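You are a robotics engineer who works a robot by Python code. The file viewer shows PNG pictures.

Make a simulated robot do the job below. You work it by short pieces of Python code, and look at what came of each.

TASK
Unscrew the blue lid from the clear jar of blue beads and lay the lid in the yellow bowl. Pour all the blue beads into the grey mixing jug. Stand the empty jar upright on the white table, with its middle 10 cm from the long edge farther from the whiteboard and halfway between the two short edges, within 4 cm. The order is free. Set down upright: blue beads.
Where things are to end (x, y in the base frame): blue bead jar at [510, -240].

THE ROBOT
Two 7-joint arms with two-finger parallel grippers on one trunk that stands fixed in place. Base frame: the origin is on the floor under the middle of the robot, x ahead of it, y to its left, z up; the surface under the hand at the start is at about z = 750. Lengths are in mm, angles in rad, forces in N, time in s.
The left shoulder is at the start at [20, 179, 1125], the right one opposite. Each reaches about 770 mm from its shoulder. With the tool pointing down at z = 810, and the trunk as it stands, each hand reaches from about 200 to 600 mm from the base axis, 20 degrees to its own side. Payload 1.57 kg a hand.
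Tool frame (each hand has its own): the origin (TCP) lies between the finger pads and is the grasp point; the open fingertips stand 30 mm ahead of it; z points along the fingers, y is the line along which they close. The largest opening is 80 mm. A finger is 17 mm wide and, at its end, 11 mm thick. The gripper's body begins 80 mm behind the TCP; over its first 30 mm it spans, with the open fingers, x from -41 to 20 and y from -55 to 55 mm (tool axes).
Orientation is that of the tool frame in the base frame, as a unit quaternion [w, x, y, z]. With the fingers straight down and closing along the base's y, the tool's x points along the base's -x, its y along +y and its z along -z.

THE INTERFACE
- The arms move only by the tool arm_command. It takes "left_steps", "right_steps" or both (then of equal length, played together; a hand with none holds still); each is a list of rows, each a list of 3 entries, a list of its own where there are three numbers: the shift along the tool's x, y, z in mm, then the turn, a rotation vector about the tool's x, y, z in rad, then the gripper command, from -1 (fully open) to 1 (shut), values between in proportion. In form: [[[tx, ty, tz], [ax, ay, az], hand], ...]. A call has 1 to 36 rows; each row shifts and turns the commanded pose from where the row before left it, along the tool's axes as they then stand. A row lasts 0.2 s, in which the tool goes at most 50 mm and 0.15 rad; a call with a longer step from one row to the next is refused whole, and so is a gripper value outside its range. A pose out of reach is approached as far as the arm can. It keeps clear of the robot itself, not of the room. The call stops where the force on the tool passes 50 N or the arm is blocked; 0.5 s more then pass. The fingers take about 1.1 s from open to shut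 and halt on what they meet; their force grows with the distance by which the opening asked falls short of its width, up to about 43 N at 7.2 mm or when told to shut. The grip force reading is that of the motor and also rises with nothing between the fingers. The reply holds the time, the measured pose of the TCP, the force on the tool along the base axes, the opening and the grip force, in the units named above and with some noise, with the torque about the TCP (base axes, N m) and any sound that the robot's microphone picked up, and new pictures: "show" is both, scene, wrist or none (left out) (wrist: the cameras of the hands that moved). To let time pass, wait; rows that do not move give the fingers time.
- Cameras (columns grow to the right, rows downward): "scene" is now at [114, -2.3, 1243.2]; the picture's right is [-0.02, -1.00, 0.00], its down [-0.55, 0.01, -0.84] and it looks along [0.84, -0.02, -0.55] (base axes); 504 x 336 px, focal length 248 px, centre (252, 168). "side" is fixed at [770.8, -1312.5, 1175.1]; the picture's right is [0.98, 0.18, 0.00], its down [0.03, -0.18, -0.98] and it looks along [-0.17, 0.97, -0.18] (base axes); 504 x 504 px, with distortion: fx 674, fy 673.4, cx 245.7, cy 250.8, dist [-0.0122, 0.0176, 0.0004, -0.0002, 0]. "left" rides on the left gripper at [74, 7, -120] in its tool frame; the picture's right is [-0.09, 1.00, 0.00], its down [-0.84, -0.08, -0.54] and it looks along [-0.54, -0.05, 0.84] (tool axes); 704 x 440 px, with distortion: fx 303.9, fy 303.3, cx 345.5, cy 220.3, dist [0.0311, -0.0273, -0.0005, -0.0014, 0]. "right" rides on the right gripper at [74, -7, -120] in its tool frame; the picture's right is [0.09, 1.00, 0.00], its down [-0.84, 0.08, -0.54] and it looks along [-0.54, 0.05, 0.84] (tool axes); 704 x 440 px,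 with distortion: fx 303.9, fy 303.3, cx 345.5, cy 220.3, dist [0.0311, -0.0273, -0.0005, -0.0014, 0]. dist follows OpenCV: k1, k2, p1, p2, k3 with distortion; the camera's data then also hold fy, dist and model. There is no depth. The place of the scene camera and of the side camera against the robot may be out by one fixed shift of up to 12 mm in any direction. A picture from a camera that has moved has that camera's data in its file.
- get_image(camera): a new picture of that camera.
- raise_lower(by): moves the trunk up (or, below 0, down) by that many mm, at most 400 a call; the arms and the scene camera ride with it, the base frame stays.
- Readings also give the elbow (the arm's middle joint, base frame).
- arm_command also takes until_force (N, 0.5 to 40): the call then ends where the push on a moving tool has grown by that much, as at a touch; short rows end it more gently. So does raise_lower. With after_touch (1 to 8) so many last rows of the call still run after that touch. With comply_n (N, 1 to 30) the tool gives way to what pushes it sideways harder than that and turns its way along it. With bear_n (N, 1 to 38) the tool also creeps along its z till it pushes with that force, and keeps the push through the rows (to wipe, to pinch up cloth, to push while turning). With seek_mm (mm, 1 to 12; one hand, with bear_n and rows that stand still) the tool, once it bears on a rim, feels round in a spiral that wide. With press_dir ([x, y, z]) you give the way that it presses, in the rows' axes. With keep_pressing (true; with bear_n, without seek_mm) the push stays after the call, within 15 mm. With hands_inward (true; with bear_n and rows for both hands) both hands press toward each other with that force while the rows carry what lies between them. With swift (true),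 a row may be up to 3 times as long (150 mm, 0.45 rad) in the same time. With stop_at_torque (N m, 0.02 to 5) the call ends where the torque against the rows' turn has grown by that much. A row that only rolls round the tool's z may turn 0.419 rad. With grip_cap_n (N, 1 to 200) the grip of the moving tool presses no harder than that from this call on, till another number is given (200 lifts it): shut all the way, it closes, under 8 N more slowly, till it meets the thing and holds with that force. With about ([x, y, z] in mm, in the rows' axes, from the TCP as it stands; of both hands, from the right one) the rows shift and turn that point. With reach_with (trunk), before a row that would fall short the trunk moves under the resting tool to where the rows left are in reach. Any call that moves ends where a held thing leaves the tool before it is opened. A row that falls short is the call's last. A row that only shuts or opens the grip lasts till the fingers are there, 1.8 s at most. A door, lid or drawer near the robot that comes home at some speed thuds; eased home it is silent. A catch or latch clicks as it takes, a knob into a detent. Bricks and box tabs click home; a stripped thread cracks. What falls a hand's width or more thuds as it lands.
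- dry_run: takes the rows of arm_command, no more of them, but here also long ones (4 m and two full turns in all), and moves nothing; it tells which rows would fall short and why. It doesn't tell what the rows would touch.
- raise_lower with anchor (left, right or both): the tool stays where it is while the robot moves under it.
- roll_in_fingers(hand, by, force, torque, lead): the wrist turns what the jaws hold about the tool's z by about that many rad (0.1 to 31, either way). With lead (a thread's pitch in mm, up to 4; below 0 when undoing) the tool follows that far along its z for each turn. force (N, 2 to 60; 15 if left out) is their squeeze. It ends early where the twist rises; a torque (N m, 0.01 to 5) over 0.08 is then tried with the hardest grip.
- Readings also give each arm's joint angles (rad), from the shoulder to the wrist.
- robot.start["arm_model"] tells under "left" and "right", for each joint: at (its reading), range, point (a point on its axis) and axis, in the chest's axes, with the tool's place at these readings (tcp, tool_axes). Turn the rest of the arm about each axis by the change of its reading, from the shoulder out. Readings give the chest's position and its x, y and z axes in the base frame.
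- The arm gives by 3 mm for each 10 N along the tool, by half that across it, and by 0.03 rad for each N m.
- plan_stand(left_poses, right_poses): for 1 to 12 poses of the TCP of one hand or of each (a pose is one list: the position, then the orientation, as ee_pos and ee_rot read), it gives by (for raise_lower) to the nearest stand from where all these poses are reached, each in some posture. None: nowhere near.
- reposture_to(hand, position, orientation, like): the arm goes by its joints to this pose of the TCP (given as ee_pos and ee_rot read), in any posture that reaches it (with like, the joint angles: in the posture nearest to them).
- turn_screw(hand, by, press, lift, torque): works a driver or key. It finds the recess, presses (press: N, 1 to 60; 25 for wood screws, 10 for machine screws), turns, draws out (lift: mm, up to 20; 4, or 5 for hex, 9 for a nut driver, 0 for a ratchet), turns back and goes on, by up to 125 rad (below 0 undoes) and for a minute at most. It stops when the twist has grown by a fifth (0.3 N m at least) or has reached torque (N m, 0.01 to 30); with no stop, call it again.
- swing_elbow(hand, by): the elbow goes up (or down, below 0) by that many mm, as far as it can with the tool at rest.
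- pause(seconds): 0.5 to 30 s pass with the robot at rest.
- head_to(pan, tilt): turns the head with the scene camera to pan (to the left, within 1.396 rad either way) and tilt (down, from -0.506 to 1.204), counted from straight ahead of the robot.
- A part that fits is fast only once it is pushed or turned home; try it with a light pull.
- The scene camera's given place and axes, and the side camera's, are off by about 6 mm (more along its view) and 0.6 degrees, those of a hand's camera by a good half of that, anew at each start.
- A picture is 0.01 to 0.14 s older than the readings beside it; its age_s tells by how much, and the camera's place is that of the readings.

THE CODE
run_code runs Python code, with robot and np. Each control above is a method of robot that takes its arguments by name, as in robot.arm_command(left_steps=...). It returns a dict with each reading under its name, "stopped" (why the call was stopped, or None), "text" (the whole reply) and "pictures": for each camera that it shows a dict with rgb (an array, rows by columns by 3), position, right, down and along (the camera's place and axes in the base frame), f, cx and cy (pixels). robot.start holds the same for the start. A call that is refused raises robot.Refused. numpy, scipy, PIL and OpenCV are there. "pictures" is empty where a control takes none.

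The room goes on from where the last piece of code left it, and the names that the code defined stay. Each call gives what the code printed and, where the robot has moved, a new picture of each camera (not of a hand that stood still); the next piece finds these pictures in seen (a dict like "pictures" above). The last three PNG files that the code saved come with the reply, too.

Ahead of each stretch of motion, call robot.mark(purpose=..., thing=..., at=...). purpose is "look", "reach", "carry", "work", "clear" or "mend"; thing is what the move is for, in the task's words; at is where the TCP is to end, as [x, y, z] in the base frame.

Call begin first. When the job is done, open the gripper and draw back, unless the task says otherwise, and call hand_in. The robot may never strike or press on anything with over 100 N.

Request:
begin()

```text
The code runs in /workdir/runs/start0.
time_s: 0.0
left_ee_pos: [401.4, -2.8, 1240.0]
left_ee_rot: [0.0, 0.0, 1.0, 0.0]
left_contact_force: [0.7, -0.3, -0.4]
left_torque: [-0.02, 0.0, -0.03]
left_gripper_width: 79.7
left_gripper_force: 0.0
left_joint angles: [2.318, 0.059, -1.663, 0.853, -0.944, 2.011, -2.241]
left_elbow: [236.5, 168.5, 1322.1]
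right_ee_pos: [409.5, -376.9, 1240.7]
right_ee_rot: [0.001, 0.0, 1.0, 0.0]
right_contact_force: [-1.1, -0.4, -0.4]
right_torque: [0.0, 0.03, 0.01]
right_gripper_width: 79.9
right_gripper_force: 0.0
right_joint angles: [-0.59, 2.543, 0.661, 0.705, 2.239, -2.011, -0.112]
right_elbow: [181.7, -330.3, 1322.6]
trunk travel left (down, up): [-178.0, 392.0]
chest position: [-0.1, -0.3, 1125.1]
chest axes: [[1.0, 0.0, 0.0], [0.0, 1.0, 0.0], [0.0, 0.0, 1.0]]
head pan, tilt: [-0.021, 0.576]
at 0 s; pictures: scene, right, left, side
```

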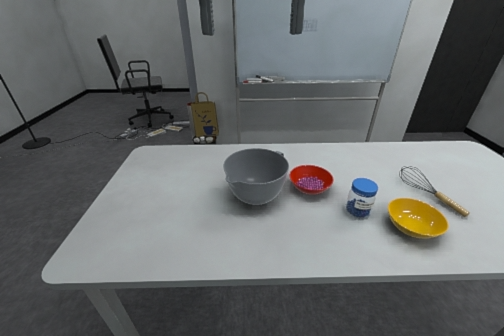

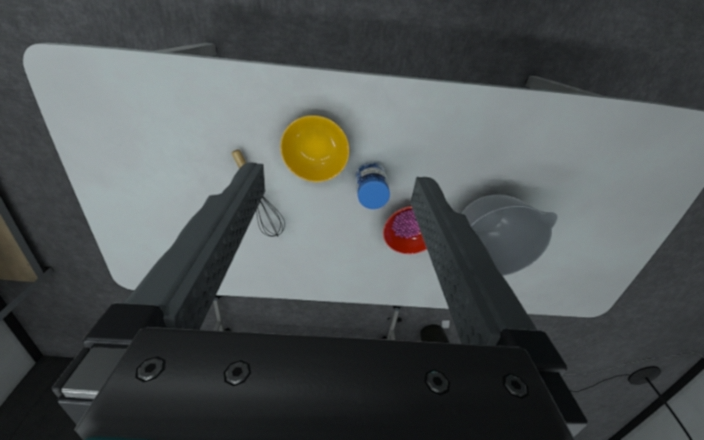

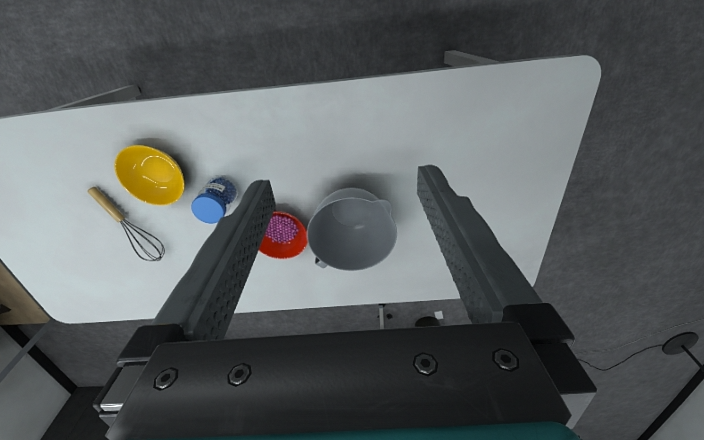

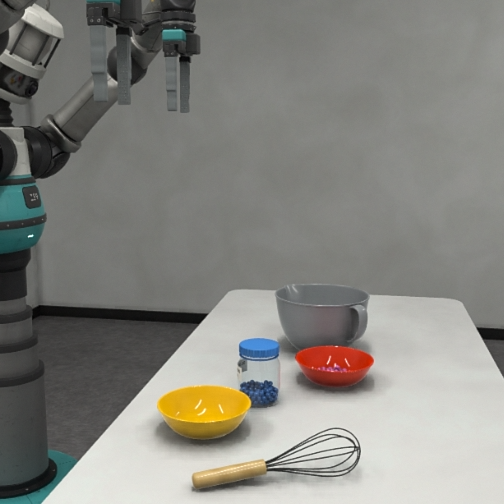

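```python
import cv2
from PIL import Image
S=robot.start
print(S.keys())
for k,p in S['pictures'].items():
    print(k,{a:(b if a!='rgb' else b.shape) for a,b in p.items()})
print(S['arm_model'])
P0=S['pictures']
def crop(p,box,scale,name):
    im=Image.fromarray(p['rgb']).crop(box)
    im=im.resize((im.width*scale,im.height*scale),Image.BICUBIC); im.save(name)
crop(P0['side'],(140,260,400,460),4,'a.png')
crop(P0['scene'],(210,130,480,260),4,'b.png')
crop(P0['right'],(260,100,570,290),4,'c.png')
```

```text
dict_keys(['stopped', 'text', 'time_s', 'left_ee_pos', 'left_ee_rot', 'left_contact_force', 'left_torque', 'left_gripper_width', 'left_gripper_force', 'left_joint angles', 'left_elbow', 'right_ee_pos', 'right_ee_rot', 'right_contact_force', 'right_torque', 'right_gripper_width', 'right_gripper_force', 'right_joint angles', 'right_elbow', 'trunk travel left (down, up)', 'chest position', 'chest axes', 'head pan, tilt', 'pictures', 'arm_model'])
scene {'position': array([ 114. ,   -2.3, 1243.2]), 'right': array([-0.0213, -0.9998,  0.    ]), 'down': array([-0.545 ,  0.0116, -0.8383]), 'along': array([ 0.8381, -0.0179, -0.5452]), 'f': 248.1, 'cx': 252.0, 'cy': 168.0, 'age_s': 0.093, 'rgb': (336, 504, 3)}
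right {'position': array([ 336.6, -383.5, 1361.2]), 'right': array([-9.130e-02,  9.959e-01,  5.000e-04]), 'down': array([0.8371, 0.0765, 0.5417]), 'along': array([ 0.5393,  0.05  , -0.8406]), 'f': 303.9, 'cx': 345.5, 'cy': 220.3, 'fy': 303.3, 'dist': array([ 0.0311, -0.0273, -0.0005, -0.0014,  0.    ]), 'model': 'radial', 'age_s': 0.075, 'rgb': (440, 704, 3)}
left {'position': array([ 327.2,    3.9, 1361.5]), 'right': array([ 0.0913,  0.9958, -0.0024]), 'down': array([ 0.8375, -0.0755,  0.5412]), 'along': array([ 0.5387, -0.0514, -0.8408]), 'f': 303.9, 'cx': 345.5, 'cy': 220.3, 'fy': 303.3, 'dist': array([ 0.0311, -0.0273, -0.0005, -0.0014,  0.    ]), 'model': 'radial', 'age_s': 0.098, 'rgb': (440, 704, 3)}
side {'position': array([  770.8, -1312.5,  1175.1]), 'right': array([0.9844, 0.1758, 0.    ]), 'down': array([ 0.0316, -0.1769, -0.9837]), 'along': array([-0.173 ,  0.9684, -0.1797]), 'f': 674.0, 'cx': 245.7, 'cy': 250.8, 'fy': 673.4, 'dist': array([-0.0122,  0.0176,  0.0004, -0.0002,  0.    ]), 'model': 'radial', 'age_s': 0.104, 'rgb': (504, 504, 3)}
{'left': {'at': [2.31867, 0.05917, -1.66417, 0.85259, -0.94492, 2.00992, -2.24065], 'range': [[-1.15192, 2.96706], [-0.40143, 2.56563], [-2.56563, 2.56563], [0.03491, 2.51327], [-2.86234, 2.86234], [-2.00713, 2.00713], [-3.00197, 3.00197]], 'point': [[20.0, 113.2, 0.0], [20.0, 179.2, 0.0], [83.9, 184.4, 59.3], [236.1, 168.3, 196.9], [298.1, 127.1, 248.5], [400.8, -2.6, 326.2], [400.8, -2.6, 271.2]], 'axis': [[0.0, -1.0, 0.0], [-0.68, 0.0, 0.7332], [-0.7319, -0.0592, -0.6788], [0.673, 0.093, -0.7337], [-0.5619, 0.7095, -0.4254], [0.784, 0.6207, -0.0004], [0.0002, 0.0005, 1.0]], 'slides': [False, False, False, False, False, False, False], 'tcp': [400.8, -2.7, 116.2], 'tool_axes': [[-1.0, 0.0002, 0.0002], [0.0002, 1.0, -0.0005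], [-0.0002, -0.0005, -1.0]]}, 'right': {'at': [-0.58922, 2.54347, 0.66078, 0.70476, 2.23908, -2.0101, -0.11083], 'range': [[-1.15192, 2.96706], [-0.40143, 2.56563], [-2.56563, 2.56563], [0.03491, 2.51327], [-2.86234, 2.86234], [-2.00713, 2.00713], [-3.00197, 3.00197]], 'point': [[20.0, -113.2, 0.0], [20.0, -179.2, 0.0], [60.1, -228.4, 60.0], [177.7, -328.8, 195.8], [245.2, -358.7, 248.2], [409.7, -377.1, 326.0], [409.7, -377.0, 271.0]], 'axis': [[0.0, -1.0, 0.0], [-0.8314, 0.0, 0.5557], [0.4592, -0.5631, 0.6871], [-0.2632, 0.6525, 0.7106], [0.8995, -0.1003, 0.4253], [-0.1106, -0.9939, -0.0004], [0.0, 0.0004, -1.0]], 'slides': [False, False, False, False, False, False, False], 'tcp': [409.7, -377.0, 116.0], 'tool_axes': [[-1.0, 0.0, 0.0], [0.0, 1.0, 0.0004], [0.0, 0.0004, -1.0]]}}
at 0 s; pictures: a.png, b.png, c.png
```

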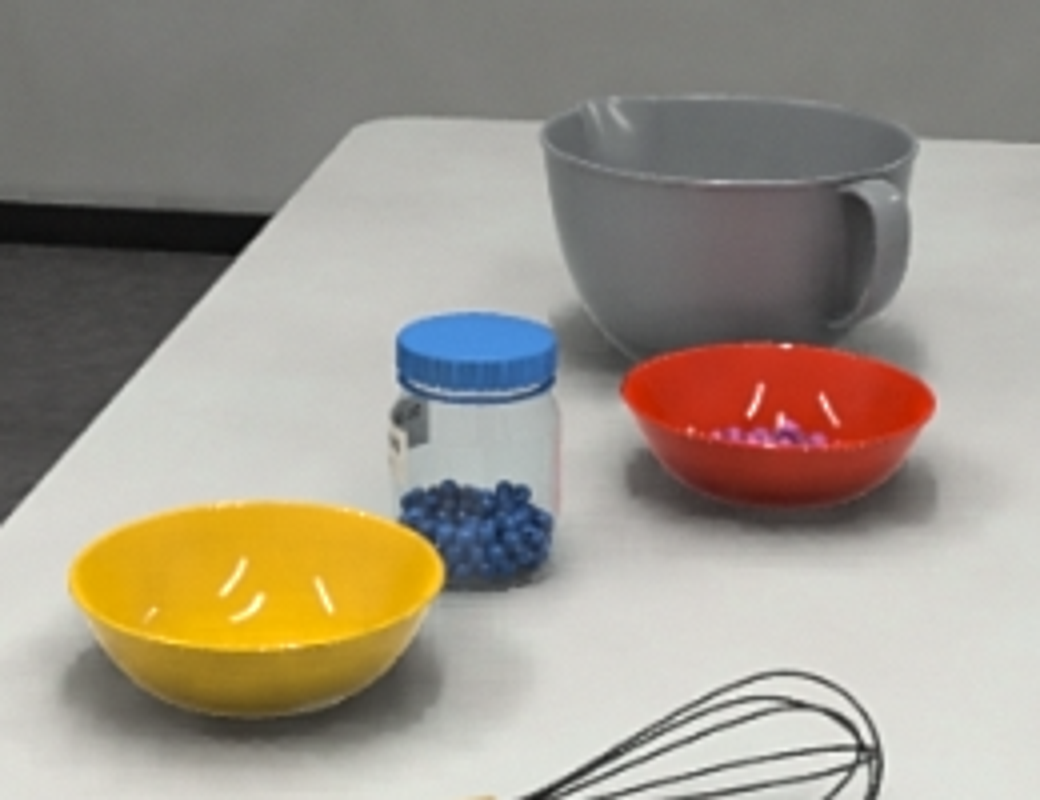

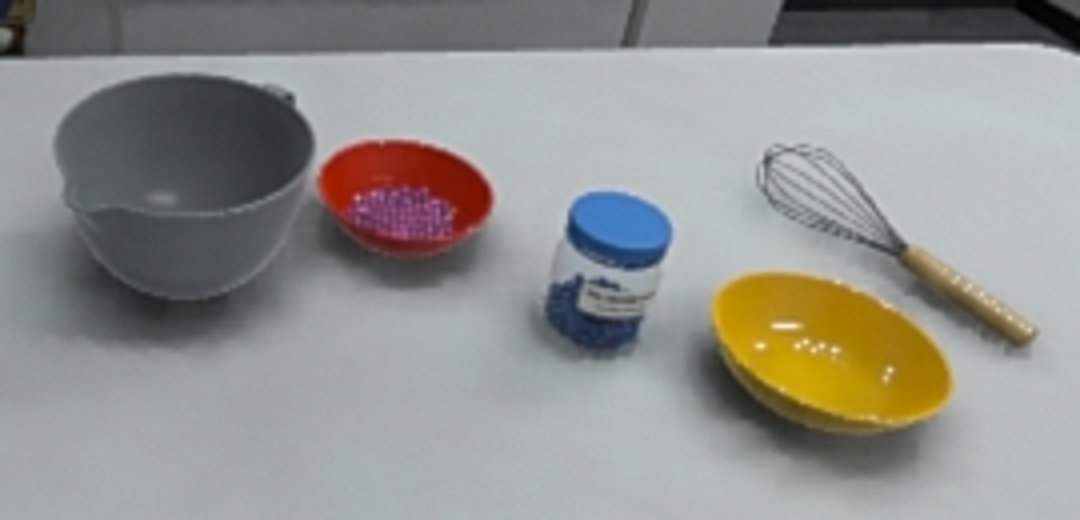

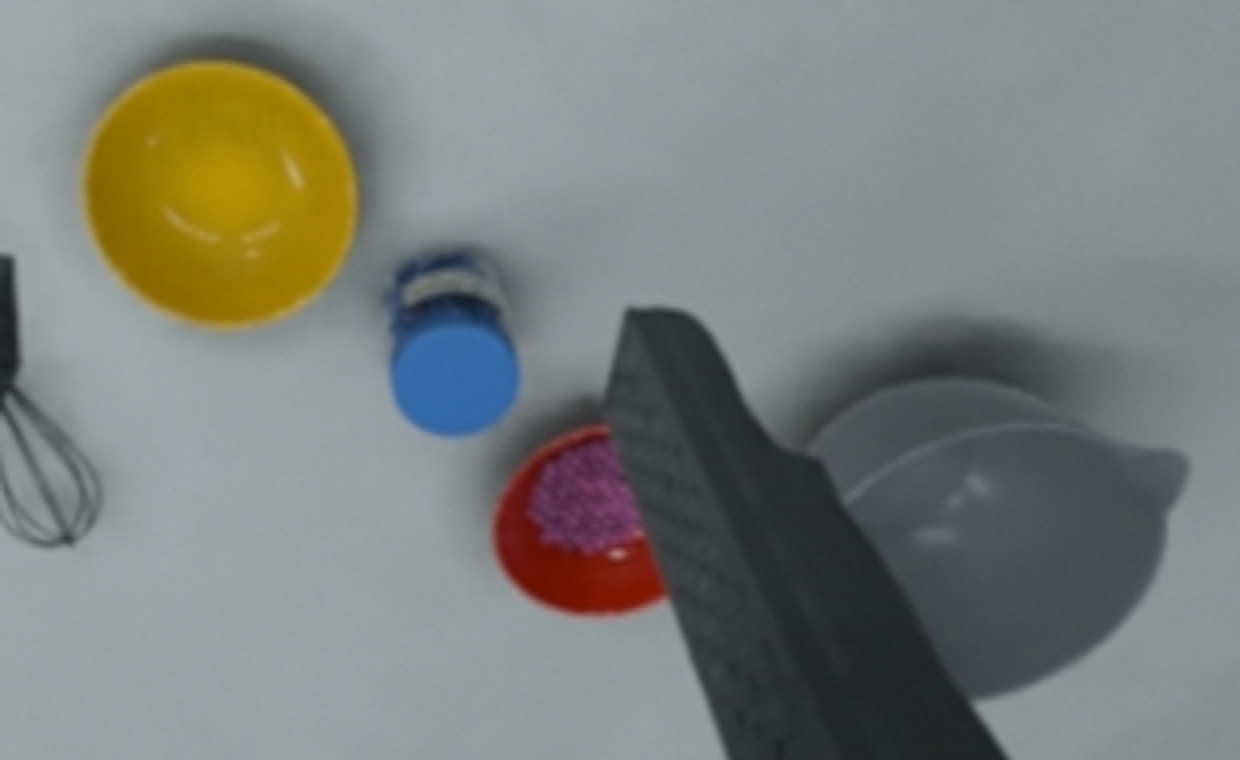

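```python
from scipy.spatial.transform import Rotation as Rot
from scipy.optimize import least_squares
np.set_printoptions(precision=3,suppress=True,linewidth=150)
def KD(p):
    K=np.array([[p['f'],0,p['cx']],[0,p.get('fy',p['f']),p['cy']],[0,0,1.]]); D=np.array(p.get('dist',np.zeros(5)),float)
    return K,D
def CR(p): return np.array([p['right'],p['down'],p['along']]).T
def ray(p,uv):
    K,D=KD(p); n=cv2.undistortPoints(np.array([[uv]],float),K,D)[0,0]
    d=CR(p)@np.array([n[0],n[1],1]); return np.array(p['position'],float),d/np.linalg.norm(d)
def atz(p,uv,z):
    o,d=ray(p,uv); return o+d*(z-o[2])/d[2]
def proj(p,X):
    X=np.atleast_2d(X).astype(float); K,D=KD(p)
    c=(X-p['position'])@CR(p)
    return cv2.projectPoints(c,np.zeros(3),np.zeros(3),K,D)[0][:,0]
def tri(obs):
    A=np.zeros((3,3));b=np.zeros(3)
    for p,uv in obs:
        o,d=ray(p,uv);M=np.eye(3)-np.outer(d,d);A+=M;b+=M@o
    X=np.linalg.solve(A,b)
    return X,[proj(p,X)[0]-uv for p,uv in obs]
print('lid',tri([(P0['side'],(140+477/4-.5,260+337/4-.5)),(P0['scene'],(210+620/4-.5,130+222/4-.5)),(P0['right'],(260+455/4-.5,100+383/4-.5)),(P0['left'],(207.5,209))]))
print('lid hand',tri([(P0['right'],(260+455/4-.5,100+383/4-.5)),(P0['left'],(207.5,209))]))
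print('yellow',tri([(P0['side'],(140+257/4,260+573/4)),(P0['scene'],(210+830/4,130+345/4)),(P0['right'],(260+220/4,100+195/4)),(P0['left'],(149,175))]))
print('jug',tri([(P0['side'],(140+730/4,260+138/4)),(P0['scene'],(210+185/4,130+140/4)),(P0['left'],(352,234))]))
print('red',tri([(P0['side'],(140+778/4,260+395/4)),(P0['scene'],(210+405/4,130+190/4))]))
for uv in [(50,283),(250,279),(500,273),(140,146),(470,141),(42,272),(130,153),(490,148)]: print('scene',uv,atz(P0['scene'],uv,750))
for uv in [(40,43),(350,73),(700,110),(25,65),(112,275),(300,299),(590,317),(620,298),(700,195)]: print('right',uv,atz(P0['right'],uv,750))
for uv in [(0,119),(300,84),(580,56),(601,75),(540,275),(70,323),(400,302),(45,312),(2,262)]: print('left',uv,atz(P0['left'],uv,750))
crop(P0['left'],(100,130,410,290),4,'a.png')
```

```text
lid (array([ 612.661, -302.692,  844.55 ]), [array([ 0.78 , -3.438]), array([-0.306,  5.823]), array([0.722, 3.041]), array([-2.858,  2.398])])
lid hand (array([ 614.061, -302.826,  831.205]), [array([0.018, 0.408]), array([-0.082, -0.419])])
yellow (array([ 551.794, -423.869,  791.111]), [array([ 0.098, -3.807]), array([-0.819,  5.889]), array([-0.4  ,  4.023]), array([-2.992,  1.768])])
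jug (array([693.304, -22.581, 860.122]), [array([ 0.068, -3.27 ]), array([-1.415,  4.849]), array([-2.454,  4.526])])
red (array([ 732.297, -201.58 ,  793.311]), [array([ 3.318, -3.95 ]), array([0.934, 2.745])])
scene (50, 283) [432.399 421.038 750.   ]
scene (250, 279) [432.582  -4.792 750.   ]
scene (500, 273) [ 435.22  -557.099  750.   ]
scene (140, 146) [1052.546  450.623  750.   ]
scene (470, 141) [1068.627 -977.536  750.   ]
scene (42, 272) [459.268 456.038 750.   ]
scene (130, 153) [993.177 469.478 750.   ]
scene (490, 148) [ 1003.702 -1012.129   750.   ]
right (40, 43) [ 410.544 -910.34   750.   ]
right (350, 73) [ 410.914 -367.935  750.   ]
right (700, 110) [407.075 327.378 750.   ]
right (25, 65) [ 448.722 -953.288  750.   ]
right (112, 275) [ 959.364 -952.297  750.   ]
right (300, 299) [1008.101 -452.239  750.   ]
right (590, 317) [1006.03   414.252  750.   ]
right (620, 298) [921.194 459.066 750.   ]
right (700, 195) [585.752 461.    750.   ]
left (0, 119) [ 419.024 -694.417  750.   ]
left (300, 84) [412.688 -89.647 750.   ]
left (580, 56) [412.217 411.155 750.   ]
left (601, 75) [447.09  459.502 750.   ]
left (540, 275) [940.218 470.731 750.   ]
left (70, 323) [1015.026 -900.856  750.   ]
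left (400, 302) [1012.94   97.63  750.  ]
left (45, 312) [ 962.336 -949.234  750.   ]
left (2, 262) [ 769.037 -948.534  750.   ]
at 0 s; pictures: a.png
```

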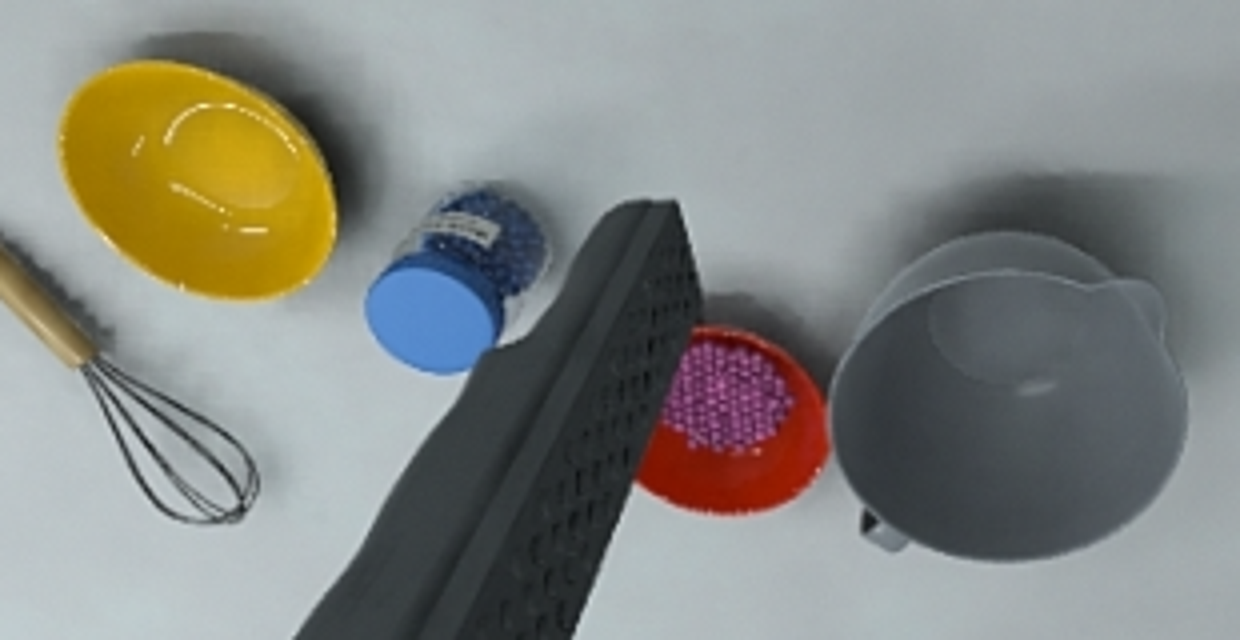

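```python
def avgimg(cam,n=6):
    ps=[]
    for i in range(n):
        r=robot.get_image(camera=cam); ps.append(r['pictures'][cam])
    p=dict(ps[-1]); p['rgbf']=np.mean([q['rgb'].astype(float) for q in ps],0); p['rgb']=p['rgbf'].round().astype(np.uint8)
    for k in ['position','right','down','along']: p[k]=np.mean([q[k] for q in ps],0)
    return p
A0={c:avgimg(c) for c in ['scene','side','left','right']}
def crop(p,box,scale,name,curves=()):
    im=np.array(Image.fromarray(p['rgb']).crop(box).resize(((box[2]-box[0])*scale,(box[3]-box[1])*scale),Image.BICUBIC))
    for c in curves:
        for u,v in c:
            if np.isfinite(u) and abs(u)<3000 and abs(v)<3000: cv2.circle(im,(int((u+.5-box[0])*scale),int((v+.5-box[1])*scale)),1,(0,255,0),-1)
    Image.fromarray(im).save(name)
crop(A0['side'],(220,328,300,418),10,'a.png')
crop(A0['side'],(60,0,220,130),6,'b.png')
crop(A0['right'],(220,140,460,240),5,'c.png')
print(robot.get_image(camera='side').keys())
```

```text
dict_keys(['stopped', 'text', 'taken', 'pictures'])
at 0 s; pictures: a.png, b.png, c.png
```

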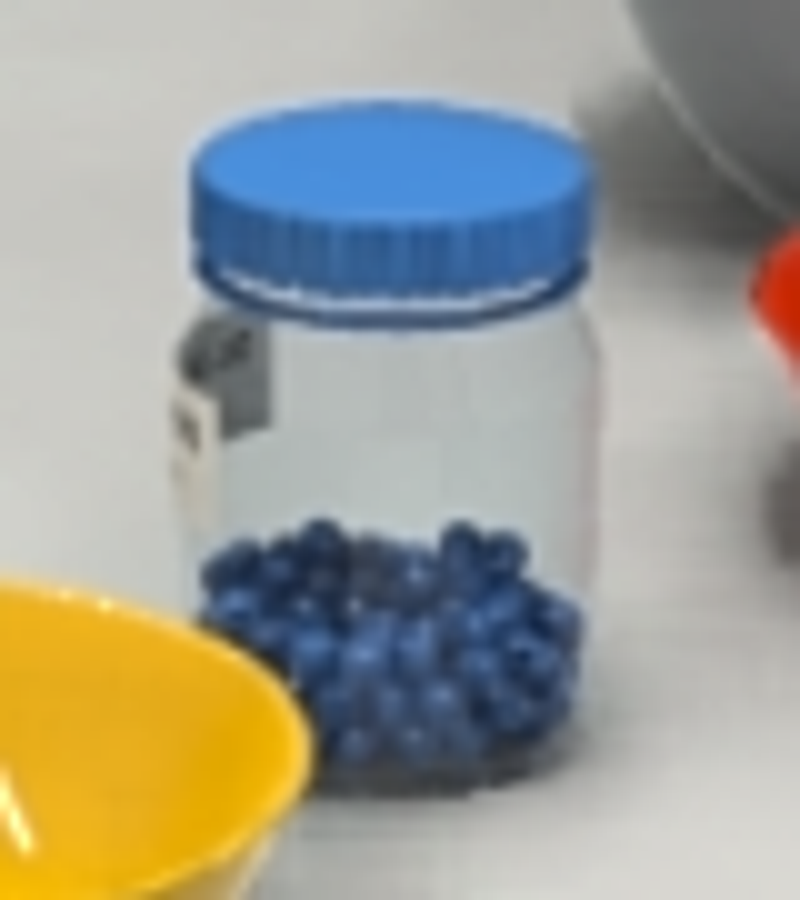

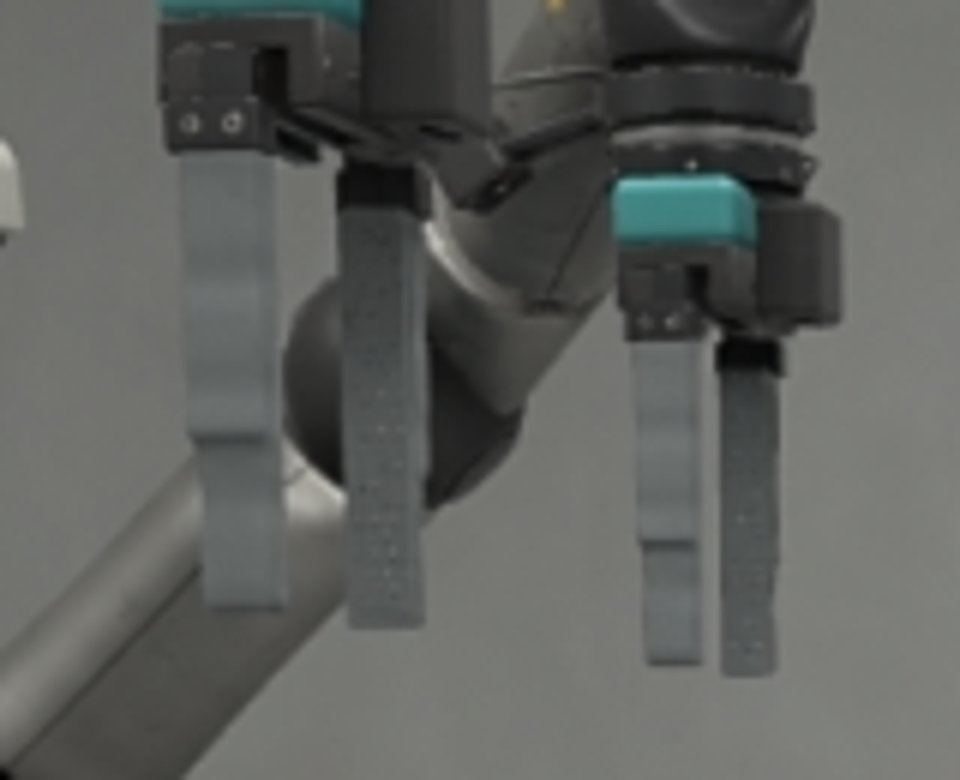

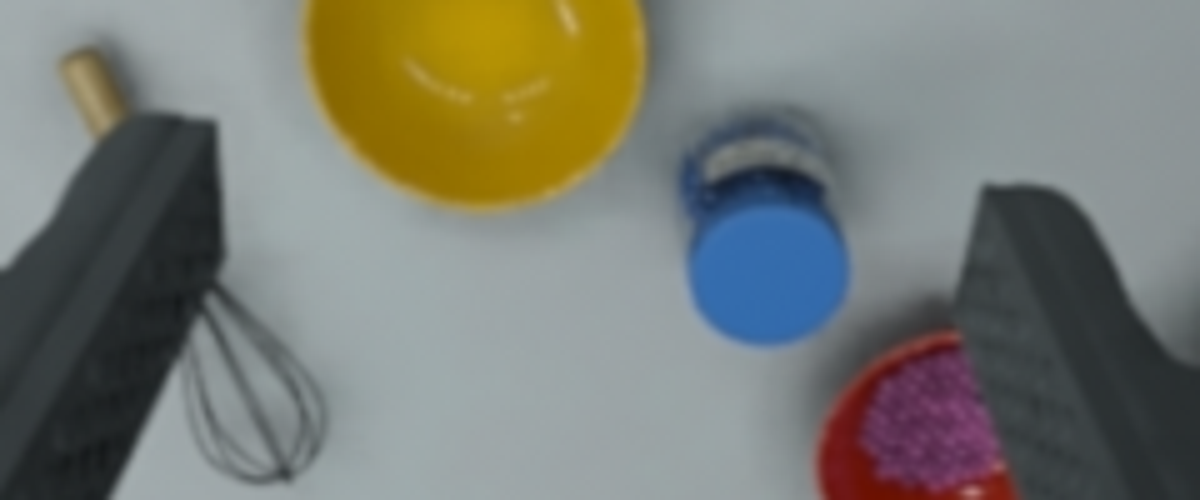

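```python
from scipy.ndimage import map_coordinates, gaussian_filter1d
def Rq(q): return Rot.from_quat([q[1],q[2],q[3],q[0]]).as_matrix()
def qR(R):
    q=Rot.from_matrix(R).as_quat(); return [float(q[3]),float(q[0]),float(q[1]),float(q[2])]
def circ(c,r,n=72,R=np.eye(3),a=None):
    a=np.linspace(0,2*np.pi,n,endpoint=False) if a is None else a
    return np.array(c)+r*(np.c_[np.cos(a),np.sin(a),0*a])@R.T
def snap(p,uv,nrm,w=2.0):
    im=p.get('rgbf',p['rgb'].astype(float)); t=np.arange(-w-2,w+2.01,.1)
    nrm=np.array(nrm,float)/np.linalg.norm(nrm); tg=np.array([-nrm[1],nrm[0]])
    prof=np.mean([[map_coordinates(im[...,k],[uv[1]+t*nrm[1]+s*tg[1],uv[0]+t*nrm[0]+s*tg[0]],order=1,mode='nearest') for k in range(3)] for s in (-1,0,1)],0)
    g=np.linalg.norm(gaussian_filter1d(prof,5,axis=1,order=1),axis=0); g[abs(t)>w]=0
    return np.array(uv)+t[g.argmax()]*nrm
def C(pts,o,s): return np.array(pts,float)/s+np.array(o)-.5
def snapc(p,pts,c,w=1.2): return np.array([snap(p,q,q-c,w) for q in pts])
raw={ # name:(cam, origin, scale, centre, points)
'lid':[('side',(220,328),10,(392,163),[(192,172),(240,122),(310,104),(390,99),(470,106),(545,130),(593,172),(390,221),(300,213),(490,214)]),
       ('right',(220,140),5,(770,275),[(689,270),(705,322),(765,346),(825,324),(850,270),(830,225),(770,203),(712,225)]),
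       ('left',(100,130),4,(432,320),[(365,305),(385,352),(440,374),(497,335),(480,293),(420,267),(380,277)]),
       ('scene',(210,130),4,(620,222),[(570,212),(585,196),(615,191),(650,203),(671,228),(625,252),(590,240)])],
'yel':[('side',(140,260),4,(257,573),[(70,580),(110,530),(180,507),(260,500),(340,510),(410,535),(445,575)]),
       ('right',(260,100),4,(220,195),[(84,190),(120,98),(210,60),(315,105),(357,200),(320,290),(225,327),(120,283)]),
       ('left',(100,130),4,(198,180),[(59,140),(80,80),(145,60),(337,215),(310,278),(240,301),(150,275),(85,210)]),
       ('scene',(210,130),4,(830,345),[(712,310),(735,279),(780,270),(850,285),(920,327),(953,380)])],
'red':[('side',(140,260),4,(778,395),[(621,390),(660,358),(720,345),(850,352),(910,375),(937,405)]),
       ('right',(260,100),4,(610,520),[(492,530),(520,465),(580,430),(520,590),(595,616),(655,602)]),
       ('left',(100,130),4,(720,420),[(650,490),(730,515),(800,490),(810,378),(760,337)]),
       ('scene',(210,130),4,(405,190),[(320,175),(345,148),(395,139),(450,153),(485,178),(493,198)])],
'jug':[('side',(140,260),4,(730,138),[(541,137),(700,95),(780,100),(860,115),(918,148),(740,183),(640,174),(820,181)]),
       ('left',(100,130),4,(1010,420),[(830,420),(860,500),(940,552),(1010,561),(1100,540),(1165,485),(1188,415),(1010,271),(930,290),(870,335)]),
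       ('right',(260,100),4,(990,560),[(1166,530),(1140,605),(1070,670),(990,698),(870,478),(950,438),(1030,425)]),
       ('scene',(210,130),4,(185,142),[(55,145),(85,100),(135,78),(185,73),(240,81),(302,115),(316,145),(190,214),(260,198)])]}
obs=[]
for n,L in raw.items():
    for cam,o,s,c,pts in L:
        q=C(pts,o,s); q2=snapc(A0[cam],q,C(c,o,s),0.7 if n=='jug' else 1.0); obs.append((n,cam,q2))
# table edges: 0 near,1 far,2 right,3 left
ed=[('scene',0,[(80,282.5),(250,278),(400,275),(490,273)]),('scene',1,[(160,145.5),(300,143),(440,141.3)]),('scene',3,[(66,239),(100,193),(120,166)]),
('right',0,[(80,46),(250,62),(350,73),(480,86),(680,108)]),('right',1,[(240,296),(330,302),(420,307),(560,316)]),('right',2,[(40,110),(70,180),(100,248)]),('right',3,[(690,208),(640,273)]),
('left',0,[(20,116),(200,95),(300,84),(400,73),(550,59)]),('left',1,[(100,321),(260,311),(350,305),(440,300)]),('left',3,[(590,112),(570,178),(548,248)]),('left',2,[(10,271),(35,301)]),
('side',0,[(70,474),(110,427),(150,380),(190,333),(215,304)]),('side',1,[(475,326),(495,360)]),('side',3,[(255,289.5),(400,295.5),(440,297.5)])]
eobs=[]
for cam,k,pts in ed:
    pts=np.array(pts,float); t=pts[-1]-pts[0]; q=np.array([snap(A0[cam],u,(-t[1],t[0]),3.5) for u in pts]); eobs.append((cam,k,q))
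def pose(r,h): return np.array(r[h+'_ee_pos'],float),Rq(r[h+'_ee_rot'])
pl,Rl=pose(S,'left');pr,Rr=pose(S,'right')
pobs=[('side',pr+Rr@[0,40,30],C((384,627),(60,0),6)),('side',pl+Rl@[0,40,30],C((747,675),(60,0),6)),('side',pr+Rr@[0,-45,30],C((246,608),(60,0),6)),('side',pl+Rl@[0,-45,30],C((674,664),(60,0),6))]
for c,X,uv in pobs: print(c,proj(A0[c],X)[0],uv)
for h,(p_,R_) in (('left',(pl,Rl)),('right',(pr,Rr))):
    print(h,proj(A0[h],np.array([p_+R_@[x,y,30] for y in(-40,40) for x in (8.5,-8.5)])))
print(C([(217,121),(226,265),(984,186),(955,305)],(220,140),5),C([(678,200),(703,300)],(100,130),4))
cams=['scene','side','left','right']
def corr(p,d):
    q=dict(p);R=CR(p);q['position']=p['position']+R@d[:3];R=R@Rot.from_rotvec(d[3:]).as_matrix()
    q['right'],q['down'],q['along']=R.T;return q
names=['lid','yel','red','jug']
x0=np.r_[np.zeros(24),[612,-302,842,31.5],[550,-424,792,68],[730,-200,792,66],[693,-22,862,95],[750,410,1010,-945,465,0]]
def res(x,verbose=False):
    cp={c:corr(A0[c],x[6*i:6*i+6]) for i,c in enumerate(cams)};r=[]
    for i,c in enumerate(cams):
        s=(7,.011) if i<2 else (2.5,.005); r+=list(x[6*i:6*i+3]/s[0])+list(x[6*i+3:6*i+6]/s[1])
    for n,cam,q in obs:
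        cx,cy,z,rad=x[24+4*names.index(n):][:4]; rr=[]
        for uv in q:
            X=atz(cp[cam],uv,z);a=np.arctan2(X[1]-cy,X[0]-cx);P=proj(cp[cam],circ([cx,cy,z],rad,a=np.array([a,a+.01])));t=P[1]-P[0];t/=np.linalg.norm(t)
            rr.append(((uv-P[0])@[-t[1],t[0]])/.5)
        r+=rr
        if verbose:print(n,cam,np.round(np.array(rr)*.5,1))
    z,xa,xb,ya,yb,th=x[40:];Rz=Rot.from_euler('z',th).as_matrix()
    for cam,k,q in eobs:
        rr=[]
        for uv in q:
            X=Rz.T@atz(cp[cam],uv,z);X[k//2]=[xa,xb,ya,yb][k];X2=X.copy();X2[1-k//2]+=1;P=proj(cp[cam],np.array([Rz@X,Rz@X2]));t=P[1]-P[0];t/=np.linalg.norm(t)
            rr.append(((uv-P[0])@[-t[1],t[0]])/.8)
        r+=rr
        if verbose:print(k,cam,np.round(np.array(rr)*.8,1))
    for c,X,uv in pobs:
        r+=list((proj(cp[c],X)[0]-uv)/.7)
        if verbose:print(proj(cp[c],X)[0]-uv)
    r.append((z-750)/5)
    return np.array(r)
sol=least_squares(res,x0,loss='soft_l1',x_scale='jac');X0=sol.x;res(X0,True)
print(X0[:24].reshape(4,6));print(X0[24:40].reshape(4,4));print(X0[40:])
CORR={c:X0[6*i:6*i+6] for i,c in enumerate(cams)}
```

```text
side [121.839 103.607] [123.5 104. ]
side [183.33  110.398] [184. 112.]
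side [ 99.802 101.45 ] [100.5   100.833]
side [171.481 109.282] [171.833 110.167]
left [[271.38  177.108]
 [278.059 204.243]
 [420.194 164.647]
 [418.902 193.09 ]]
right [[270.511 162.826]
 [271.841 191.668]
 [420.731 175.697]
 [413.97  203.137]]
[[262.9 163.7]
 [264.7 192.5]
 [416.3 176.7]
 [410.5 200.5]] [[269.   179.5 ]
 [275.25 204.5 ]]
lid side [ 0.7 -0.2  0.1  0.1  0.1 -0.1 -0.6  0.1 -0.1  0.1]
lid right [ 0.4 -0.2 -0.  -0.1 -0.  -0.5 -0.5 -0.3]
lid left [ 0.  -0.   0.3  1.5 -0.1 -0.1  0.6]
lid scene [ 0.4 -0.1  0.  -0.  -0.2 -0.1 -0.1]
yel side [ 0.2  0.1  0.1 -0.  -0.  -0.   0.9]
yel right [-0.5 -0.2 -0.1 -0.1  0.1 -0.2 -0.   0.1]
yel left [-0.7  0.5  0.1  0.2 -0.5  0.1  0.3  0.2]
yel scene [-0.5 -0.3  0.  -0.1  0.2 -0.2]
red side [-0.1  0.1  0.1  0.1  0.5  0.5]
red right [-0.1 -0.2  0.8  0.  -0.2 -0.4]
red left [ 0.3  0.1 -0.1 -0.3  0.6]
red scene [-0.5 -0.1  0.  -0.  -0.3 -0.4]
jug side [ 0.4  0.8 -0.5 -0.4  0.2  0.1 -0.9  0.2]
jug left [-0.5  0.1  0.2  0.  -0.3 -0.5 -0.1  0.9 -0.9 -0.8]
jug right [ 0.2  0.   0.4  0.1  0.8  0.3 -0. ]
jug scene [-0.1 -0.2  0.  -0.1  0.1  0.1  0.1 -0.1 -1.1]
0 scene [-0.1 -0.2  0.1  0.1]
1 scene [0.1 0.3 0.4]
3 scene [ 0.  -0.1 -0. ]
0 right [-0.3 -0.3  0.2 -0.   0. ]
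1 right [0.1 0.3 0.1 0. ]
2 right [-0.   0.1  0.1]
3 right [-0.1 -0. ]
0 left [ 0.4  0.1 -0.   0.2 -0.2]
1 left [-0.2  0.2 -0.4 -0.1]
3 left [ 0.1  0.  -0.1]
2 left [-0.2 -0.1]
0 side [-0.1 -0.1  0.   0.1  0.2]
1 side [ 0.  -0.2]
3 side [0.1 0.  0.2]
[-0.845 -0.445]
[ 0.025 -0.052]
[0.132 0.018]
[0.37  0.379]
[[-1.197  9.486 -4.948 -0.013 -0.001  0.003]
 [-1.401  6.989  3.373  0.008  0.001 -0.003]
 [-1.567  0.06  -2.796 -0.001 -0.004  0.003]
 [ 0.149  1.863 -0.204 -0.004 -0.001  0.001]]
[[ 611.402 -304.301  841.77    31.163]
 [ 550.954 -424.239  788.721   66.056]
 [ 723.883 -194.221  788.914   66.586]
 [ 690.883  -21.904  858.865   91.159]]
[ 748.577  413.006 1017.469 -961.48   458.159    0.002]
at 0 s; pictures: none, as the robot has not moved
```

```python
AM=S['arm_model']
def fk(h,q,chest=(0,0,1125),allp=False):
    m=AM[h];R=np.eye(3);t=np.zeros(3);pts=[];axs=[]
    for i in range(7):
        a=np.array(m['axis'][i]);a=a/np.linalg.norm(a);p=np.array(m['point'][i])
        pts.append(R@p+t+chest);axs.append(R@a)
        Ri=cv2.Rodrigues(a*(q[i]-m['at'][i]))[0]; t=t+R@(p-Ri@p);R=R@Ri
    P=R@np.array(m['tcp'])+t+chest;RT=R@np.array(m['tool_axes']).T
    return (P,RT,np.array(pts),np.array(axs)) if allp else (P,RT)
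def ik(h,P,R,q0,chest=(0,0,1125),w=.5):
    rg=np.array(AM[h]['range']);q0=np.clip(q0,rg[:,0]+1e-3,rg[:,1]-1e-3)
    def f(q):
        p,r=fk(h,q,chest);return np.r_[p-P,200*Rot.from_matrix(r@R.T).as_rotvec(),w*(q-q0)]
    s=least_squares(f,q0,bounds=(rg[:,0],rg[:,1]),max_nfev=60);return s.x,np.linalg.norm(s.fun[:6])
def rv(v): return Rot.from_rotvec(v).as_matrix()
Z=np.array([0,0,1.]);rad=np.radians
def side_R(az,tilt,roll=0):
    z=np.array([np.cos(rad(az))*np.cos(rad(tilt)),np.sin(rad(az))*np.cos(rad(tilt)),-np.sin(rad(tilt))])
    y=np.cross(z,Z);y/=np.linalg.norm(y);x=np.cross(y,z);return np.c_[x,y,z]@rv([0,0,rad(roll)])
RD=np.diag([-1.,1,-1])
rng=np.random.default_rng(0)
def sols(h,P,R,n=14):
    rg=np.array(AM[h]['range']);out=[]
    for i in range(n):
        q,e=ik(h,P,R,rng.uniform(rg[:,0],rg[:,1]))
        if e<1: out.append(np.r_[q,fk(h,q,allp=True)[2][3]])
    return np.array(sorted(out,key=lambda a:a[-1]))
print(sols('left',[510,-240,795],side_R(-45,18)))
print(sols('right',[500,-180,885],RD))
def path_rows(poses,P,R,grips):
    rows=[]
    for (p,r),g in zip(poses,grips):
        rows.append([list(map(float,R.T@(p-P))),list(map(float,Rot.from_matrix(R.T@r).as_rotvec())),float(g)]);P,R=np.array(p,float),r
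    return rows
d=robot.dry_run(left_steps=path_rows([(np.array([440,-110,860.]),side_R(-45,18))],pl,Rl,[-1]));print(d)
for t in (10,14,18):
    print(t,robot.plan_stand(right_poses=[[606,-303,860]+qR(rv(rad(t)*np.array([-np.sin(rad(12)),-np.cos(rad(12)),0]))@RD)]))
```

```text
[[  0.459  -0.326  -0.615   0.999  -2.807   0.314  -0.33  160.654  70.539 892.623]
 [  0.485  -0.294  -0.685   0.999  -2.862   0.301  -0.192 166.913  77.85  893.194]
 [  0.411  -0.401  -0.462   0.999  -2.716   0.35   -0.601 148.321  53.868 893.881]
 [  0.549  -0.229  -0.841   0.999   0.13   -0.28   -3.002 181.573  92.609 896.997]
 [  0.694  -0.136  -1.145   0.999  -0.189  -0.286  -2.335 211.238 114.238 913.348]
 [  0.741  -0.117  -1.236   0.999  -0.271  -0.299  -2.151 219.976 118.637 920.231]
 [  0.746  -0.116  -1.246   0.999   2.862   0.301   1.01  220.797 118.996 920.93 ]
 [  1.115  -0.122  -1.931   0.999  -0.508  -0.472  -1.128 272.17  117.485 990.133]]
[[   1.014    0.392   -0.614    1.296    0.807   -2.007    0.468  265.926 -275.407  999.091]
 [   1.014    0.392   -0.614    1.295    0.807   -2.007    0.468  265.928 -275.407  999.095]
 [   1.024   -0.401    0.64     1.296    2.31     1.996    2.658  266.368  -81.003 1001.521]
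 [   1.069    0.454   -0.75     1.296    0.938   -1.941    0.528  266.797 -289.688 1013.32 ]
 [   2.017   -0.369    2.566    1.295    0.829    1.004    2.66   280.216  -88.498 1223.223]
 [   2.017   -0.369    2.566    1.296    0.829    1.004    2.66   280.214  -88.504 1223.235]]
{'stopped': None, 'text': 'every row is in reach', 'every row is in reach': '', 'pictures': {}}
10 {'stopped': None, 'text': 'by: None', 'by': None, 'pictures': {}}
14 {'stopped': None, 'text': 'by: None', 'by': None, 'pictures': {}}
18 {'stopped': None, 'text': 'by: None', 'by': None, 'pictures': {}}
at 0 s; pictures: scene, side
```

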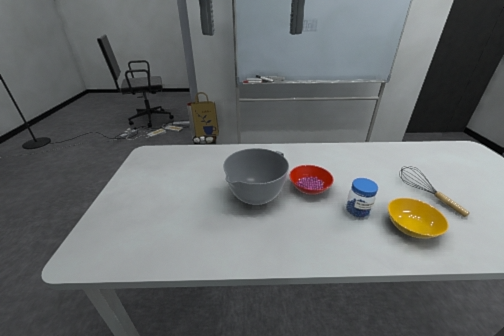

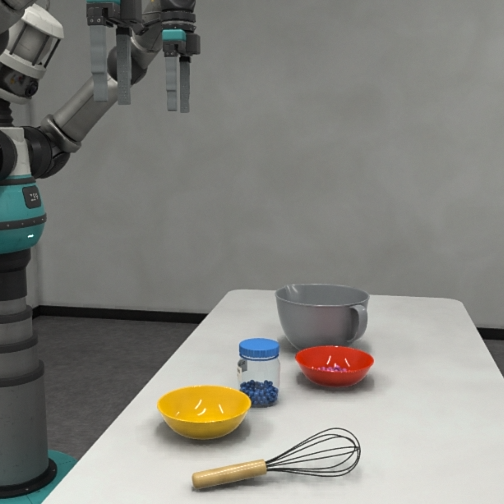

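```python
LID=np.array([611.4,-304.3,843.])
def topR(t,az=-12,yaw=0): return Rot.from_euler('z',rad(az)).as_matrix()@rv([0,-rad(t),0])@RD@rv([0,0,rad(yaw)])
for t in (0,14,18,22,26,30,40):
    R=topR(t);P=LID-[0,0,9]-30*R[:,2]
    q,e=ik('right',P,R,np.array(AM['right']['at']))
    print(t,P,q,round(e,1),robot.plan_stand(right_poses=[list(P)+qR(R)])['text'],'|',robot.dry_run(right_steps=path_rows([(P,R)],pr,Rr,[-1]))['text'])
for q4 in (0.035,.1,.2,.3,.5,.7,1):
    q=np.array(AM['right']['at']);q[3]=q4;pts=fk('right',q,allp=True)[2];print(q4,np.linalg.norm(pts[5]-pts[1]))
```

```text
0 [ 611.4 -304.3  864. ] [-1.152  2.566  0.499  1.125  2.309 -0.823  0.371] 77.9 by: None | right hand would fall short: row 1 (row 1: joint 1, 2 at its end (1 is at the shoulder); short by 167.0 mm and 0.087 rad; no clear posture reaches the last pose from here; it does with the tool turned by [-0.105, -0.506, 0.0] rad about the base axes; with reach_with the robot looks for a place from which the rows are in reach)
14 [ 604.301 -302.791  863.109] [-1.152  2.566  0.483  1.201  2.158 -0.658  0.51 ] 45.2 by: None | right hand would fall short: row 1 (row 1: joint 1, 2 at its end (1 is at the shoulder); short by 84.0 mm and 0.052 rad; another posture of the arm reaches the last pose; with reach_with the robot looks for a place from which the rows are in reach)
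18 [ 602.332 -302.373  862.532] [-1.152  2.566  0.475  1.229  2.088 -0.605  0.578] 36.9 by: 0.0 | right hand would fall short: row 1 (row 1: joint 1, 2 at its end (1 is at the shoulder); short by 66.0 mm and 0.052 rad; another posture of the arm reaches the last pose; with reach_with the robot looks for a place from which the rows are in reach)
22 [ 600.407 -301.963  861.816] [-1.152  2.566  0.465  1.26   1.998 -0.55   0.667] 29.2 by: 0.0 | right hand would fall short: row 1 (row 1: joint 1, 2 at its end (1 is at the shoulder); short by 48.0 mm and 0.052 rad; another posture of the arm reaches the last pose; with reach_with the robot looks for a place from which the rows are in reach)
26 [ 598.536 -301.566  860.964] [-1.152  2.566  0.454  1.296  1.876 -0.495  0.788] 22.4 by: -100.0 | right hand would fall short: row 1 (row 1: joint 1, 2 at its end (1 is at the shoulder); short by 34.0 mm and 0.035 rad; another posture of the arm reaches the last pose; with reach_with the robot looks for a place from which the rows are in reach)
30 [ 596.728 -301.181  859.981] [-1.152  2.566  0.44   1.337  1.71  -0.443  0.953] 16.7 by: -100.0 | right hand would fall short: row 1 (row 1: joint 1, 2 at its end (1 is at the shoulder); short by 22.0 mm and 0.017 rad; another posture of the arm reaches the last pose; with reach_with the robot looks for a place from which the rows are in reach)
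40 [ 592.538 -300.291  856.981] [-1.152  2.566  0.392  1.455  1.052 -0.382  1.612] 8.4 by: -100.0 | right hand would fall short: row 1 (row 1: joint 1, 2 at its end (1 is at the shoulder); short by 8.0 mm and 0.017 rad; another posture of the arm reaches the last pose; with reach_with the robot looks for a place from which the rows are in reach)
0.035 560.9863689822121
0.1 562.2117812830483
0.2 562.9391180200344
0.3 562.2615830630668
0.5 556.7022274874546
0.7 545.5895291336094
1 518.7671012801148
at 0 s; pictures: scene, side
```

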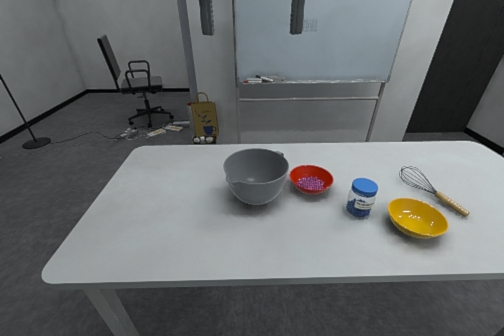

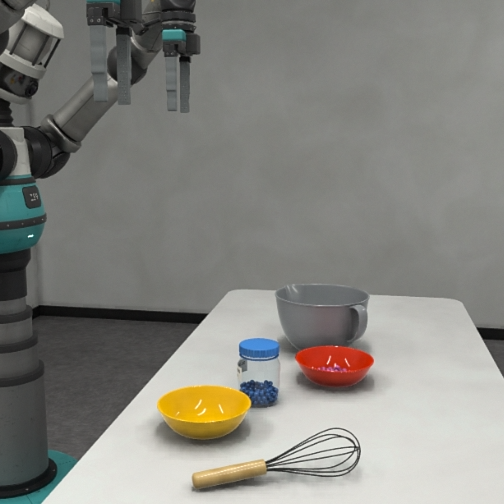

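```python
RG=topR(20);PG=LID-[0,0,10]-30*RG[:,2];PPRE=PG-105*RG[:,2]
q=np.array([1.6,.5,-1.7,.8,1.6,-1.4,.4])
for nm,P,R in [('pre',PPRE,RG),('grasp',PG,RG),('H',PG+[-111,114,40],RG),('Hv',[500,-190,903],topR(0)),('bowl',[544,-421,790],topR(16,-25))]:
    q,e=ik('right',P,R,q);print(nm,np.array(P),q,round(e,1),fk('right',q,allp=True)[2][3])
    if nm=='pre': qRpre=q.copy()
for az in (-45,-55):
  q=np.array([1.4,.2,-1.9,1.3,-.5,-.5,-1.1])
  for nm,P,R in [('wait',[450,-130,900],side_R(az,13)),('H',[500,-190,835],side_R(az,13)),('up',[560,-100,930],side_R(-35,13)),('jug',[680,20,925],side_R(-20,13,40)),('jug',[685,20,910],side_R(-20,13,100)),('jug',[685,10,910],side_R(-20,13,160)),('up',[560,-100,930],side_R(-35,13)),('tgt',[510,-240,795],side_R(az,13))]:
    q,e=ik('left',P,R,q);print(az,nm,q,round(e,1),fk('left',q,allp=True)[2][3])
    if nm=='wait': 
        qw=q.copy();q0=np.array(AM['left']['at'])
        print(np.array([fk('left',q0+(qw-q0)*s)[0] for s in np.linspace(0,1,6)]).round().tolist())
print('spout',atz(corr(A0['left'],CORR['left']),C((1155,288),(100,130),4),859),'handle',atz(corr(A0['left'],CORR['left']),C((875,542),(100,130),4),850))
```

```text
pre [ 566.236 -294.7    959.859] [ 1.703  0.803 -1.684  1.249  1.447 -1.307  0.679] 0.0 [ 240.928 -369.175 1151.254]
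grasp [ 601.364 -302.167  861.191] [ 1.496  0.647 -1.696  0.925  1.445 -1.095  0.544] 0.0 [ 268.278 -332.367 1102.934]
H [ 490.364 -188.167  901.191] [ 1.603  0.817 -1.703  1.759  1.244 -1.325  1.208] 0.0 [ 239.717 -372.34  1128.288]
Hv [ 500 -190  903] [ 1.569  0.644 -1.611  1.3    1.58  -1.531  0.865] 0.0 [ 269.841 -331.404 1123.486]
bowl [ 544 -421  790] [ 1.325  0.812 -1.641  0.823  1.476 -1.025  0.505] 0.0 [ 233.806 -370.995 1069.403]
-45 wait [ 1.391  0.364 -2.007  1.89  -0.409 -0.824 -1.222] 0.0 [ 294.571  258.775 1062.822]
[[401.0, -3.0, 1241.0], [447.0, -89.0, 1148.0], [460.0, -160.0, 1078.0], [462.0, -197.0, 1025.0], [463.0, -187.0, 970.0], [450.0, -130.0, 900.0]]
-45 H [ 1.214  0.1   -1.968  1.362 -0.574 -0.631 -1.07 ] 0.0 [ 290.113  182.265 1012.675]
-45 up [ 1.499  0.315 -1.988  1.594 -0.26  -0.693 -1.159] 0.0 [ 303.323  244.746 1093.078]
-45 jug [ 1.6    0.256 -2.256  1.156 -0.305 -0.541 -1.441] 0.0 [ 307.645  231.719 1115.538]
-45 jug [ 1.665  0.107 -2.566  1.08  -0.349 -0.584 -2.119] 0.0 [ 312.106  194.933 1128.732]
-45 jug [ 1.633  0.096 -2.566  1.003 -0.504 -0.54  -3.002] 13.8 [ 312.231  191.675 1119.303]
-45 up [ 1.131  0.374 -1.488  1.594 -0.116 -0.62  -1.772] 0.0 [ 275.66   259.25  1007.451]
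-45 tgt [ 0.744 -0.115 -1.296  0.95  -0.779 -0.252 -1.608] 0.0 [219.468 118.646 919.734]
-55 wait [ 1.387  0.432 -1.98   1.831 -0.566 -0.544 -1.14 ] 0.0 [ 288.591  277.563 1063.594]
[[401.0, -3.0, 1241.0], [451.0, -71.0, 1149.0], [468.0, -131.0, 1071.0], [469.0, -166.0, 1011.0], [464.0, -167.0, 958.0], [450.0, -130.0, 900.0]]
-55 H [ 1.144  0.167 -1.827  1.297 -0.864 -0.336 -0.96 ] 0.0 [282.585 200.535 997.794]
-55 up [ 1.481  0.322 -1.963  1.594 -0.255 -0.688 -1.188] 0.0 [ 302.403  246.495 1088.841]
-55 jug [ 1.588  0.265 -2.229  1.156 -0.303 -0.536 -1.47 ] 0.0 [ 307.139  233.863 1112.736]
-55 jug [ 1.665  0.107 -2.566  1.08  -0.349 -0.584 -2.119] 0.0 [ 312.106  194.933 1128.732]
-55 jug [ 1.633  0.096 -2.566  1.003 -0.504 -0.54  -3.002] 13.8 [ 312.231  191.675 1119.303]
-55 up [ 1.131  0.374 -1.488  1.594 -0.116 -0.62  -1.772] 0.0 [ 275.66   259.25  1007.451]
-55 tgt [ 0.773 -0.097 -1.245  0.877 -0.37   0.018 -2.058] 0.0 [227.067 124.245 925.773]
spout [615.056  54.143 859.   ] handle [ 768.063 -103.041  850.   ]
at 0 s; pictures: none, as the robot has not moved
```

```python
def L(v): return [float(a) for a in v]
def rep(r,hs=('left','right')):
    global last
    last=r;print('t',r['time_s'],'stopped:',r['stopped'],'chest',r['chest position'],[l for l in r['text'].split('\n') if 'sound' in l or 'heard' in l])
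    for h in hs: print(' ',h,r[h+'_ee_pos'],r[h+'_ee_rot'],'F',r[h+'_contact_force'],'T',r[h+'_torque'],'w',r[h+'_gripper_width'],r[h+'_gripper_force'],'\n    q',r[h+'_joint angles'],r[h+'_elbow'])
robot.mark(purpose='reach',thing='blue lid of the jar of blue beads',at=L(PG))
try:
    r=robot.reposture_to(hand='right',position=L(PPRE),orientation=qR(RG),like=L(qRpre));print(r['text']);last=r
except robot.Refused as e: print('refused',e)
```

```text
time_s: 4.9
left_ee_pos: [401.3, -2.8, 1240.0]
left_ee_rot: [0.0, 0.0, 1.0, 0.0]
left_contact_force: [0.5, 0.6, 0.5]
left_torque: [-0.04, 0.01, 0.0]
left_gripper_width: 79.7
left_gripper_force: 0.0
left_joint angles: [2.32, 0.056, -1.663, 0.846, -0.946, 2.012, -2.243]
left_elbow: [235.7, 165.8, 1320.5]
right_ee_pos: [565.6, -293.8, 959.9]
right_ee_rot: [0.172, 0.103, 0.979, -0.019]
right_contact_force: [1.0, 0.5, 0.2]
right_torque: [0.01, -0.04, -0.03]
right_gripper_width: 79.9
right_gripper_force: 0.1
right_joint angles: [1.662, 0.805, -1.606, 1.251, 1.405, -1.344, 0.674]
right_elbow: [239.4, -370.0, 1141.5]
trunk travel left (down, up): [-178.0, 392.0]
chest position: [-0.2, 0.6, 1124.5]
chest axes: [[1.0, 0.0, 0.0], [0.0, 1.0, 0.0], [0.0, 0.0, 1.0]]
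head pan, tilt: [-0.021, 0.576]
at 5 s; pictures: scene, right, side
```

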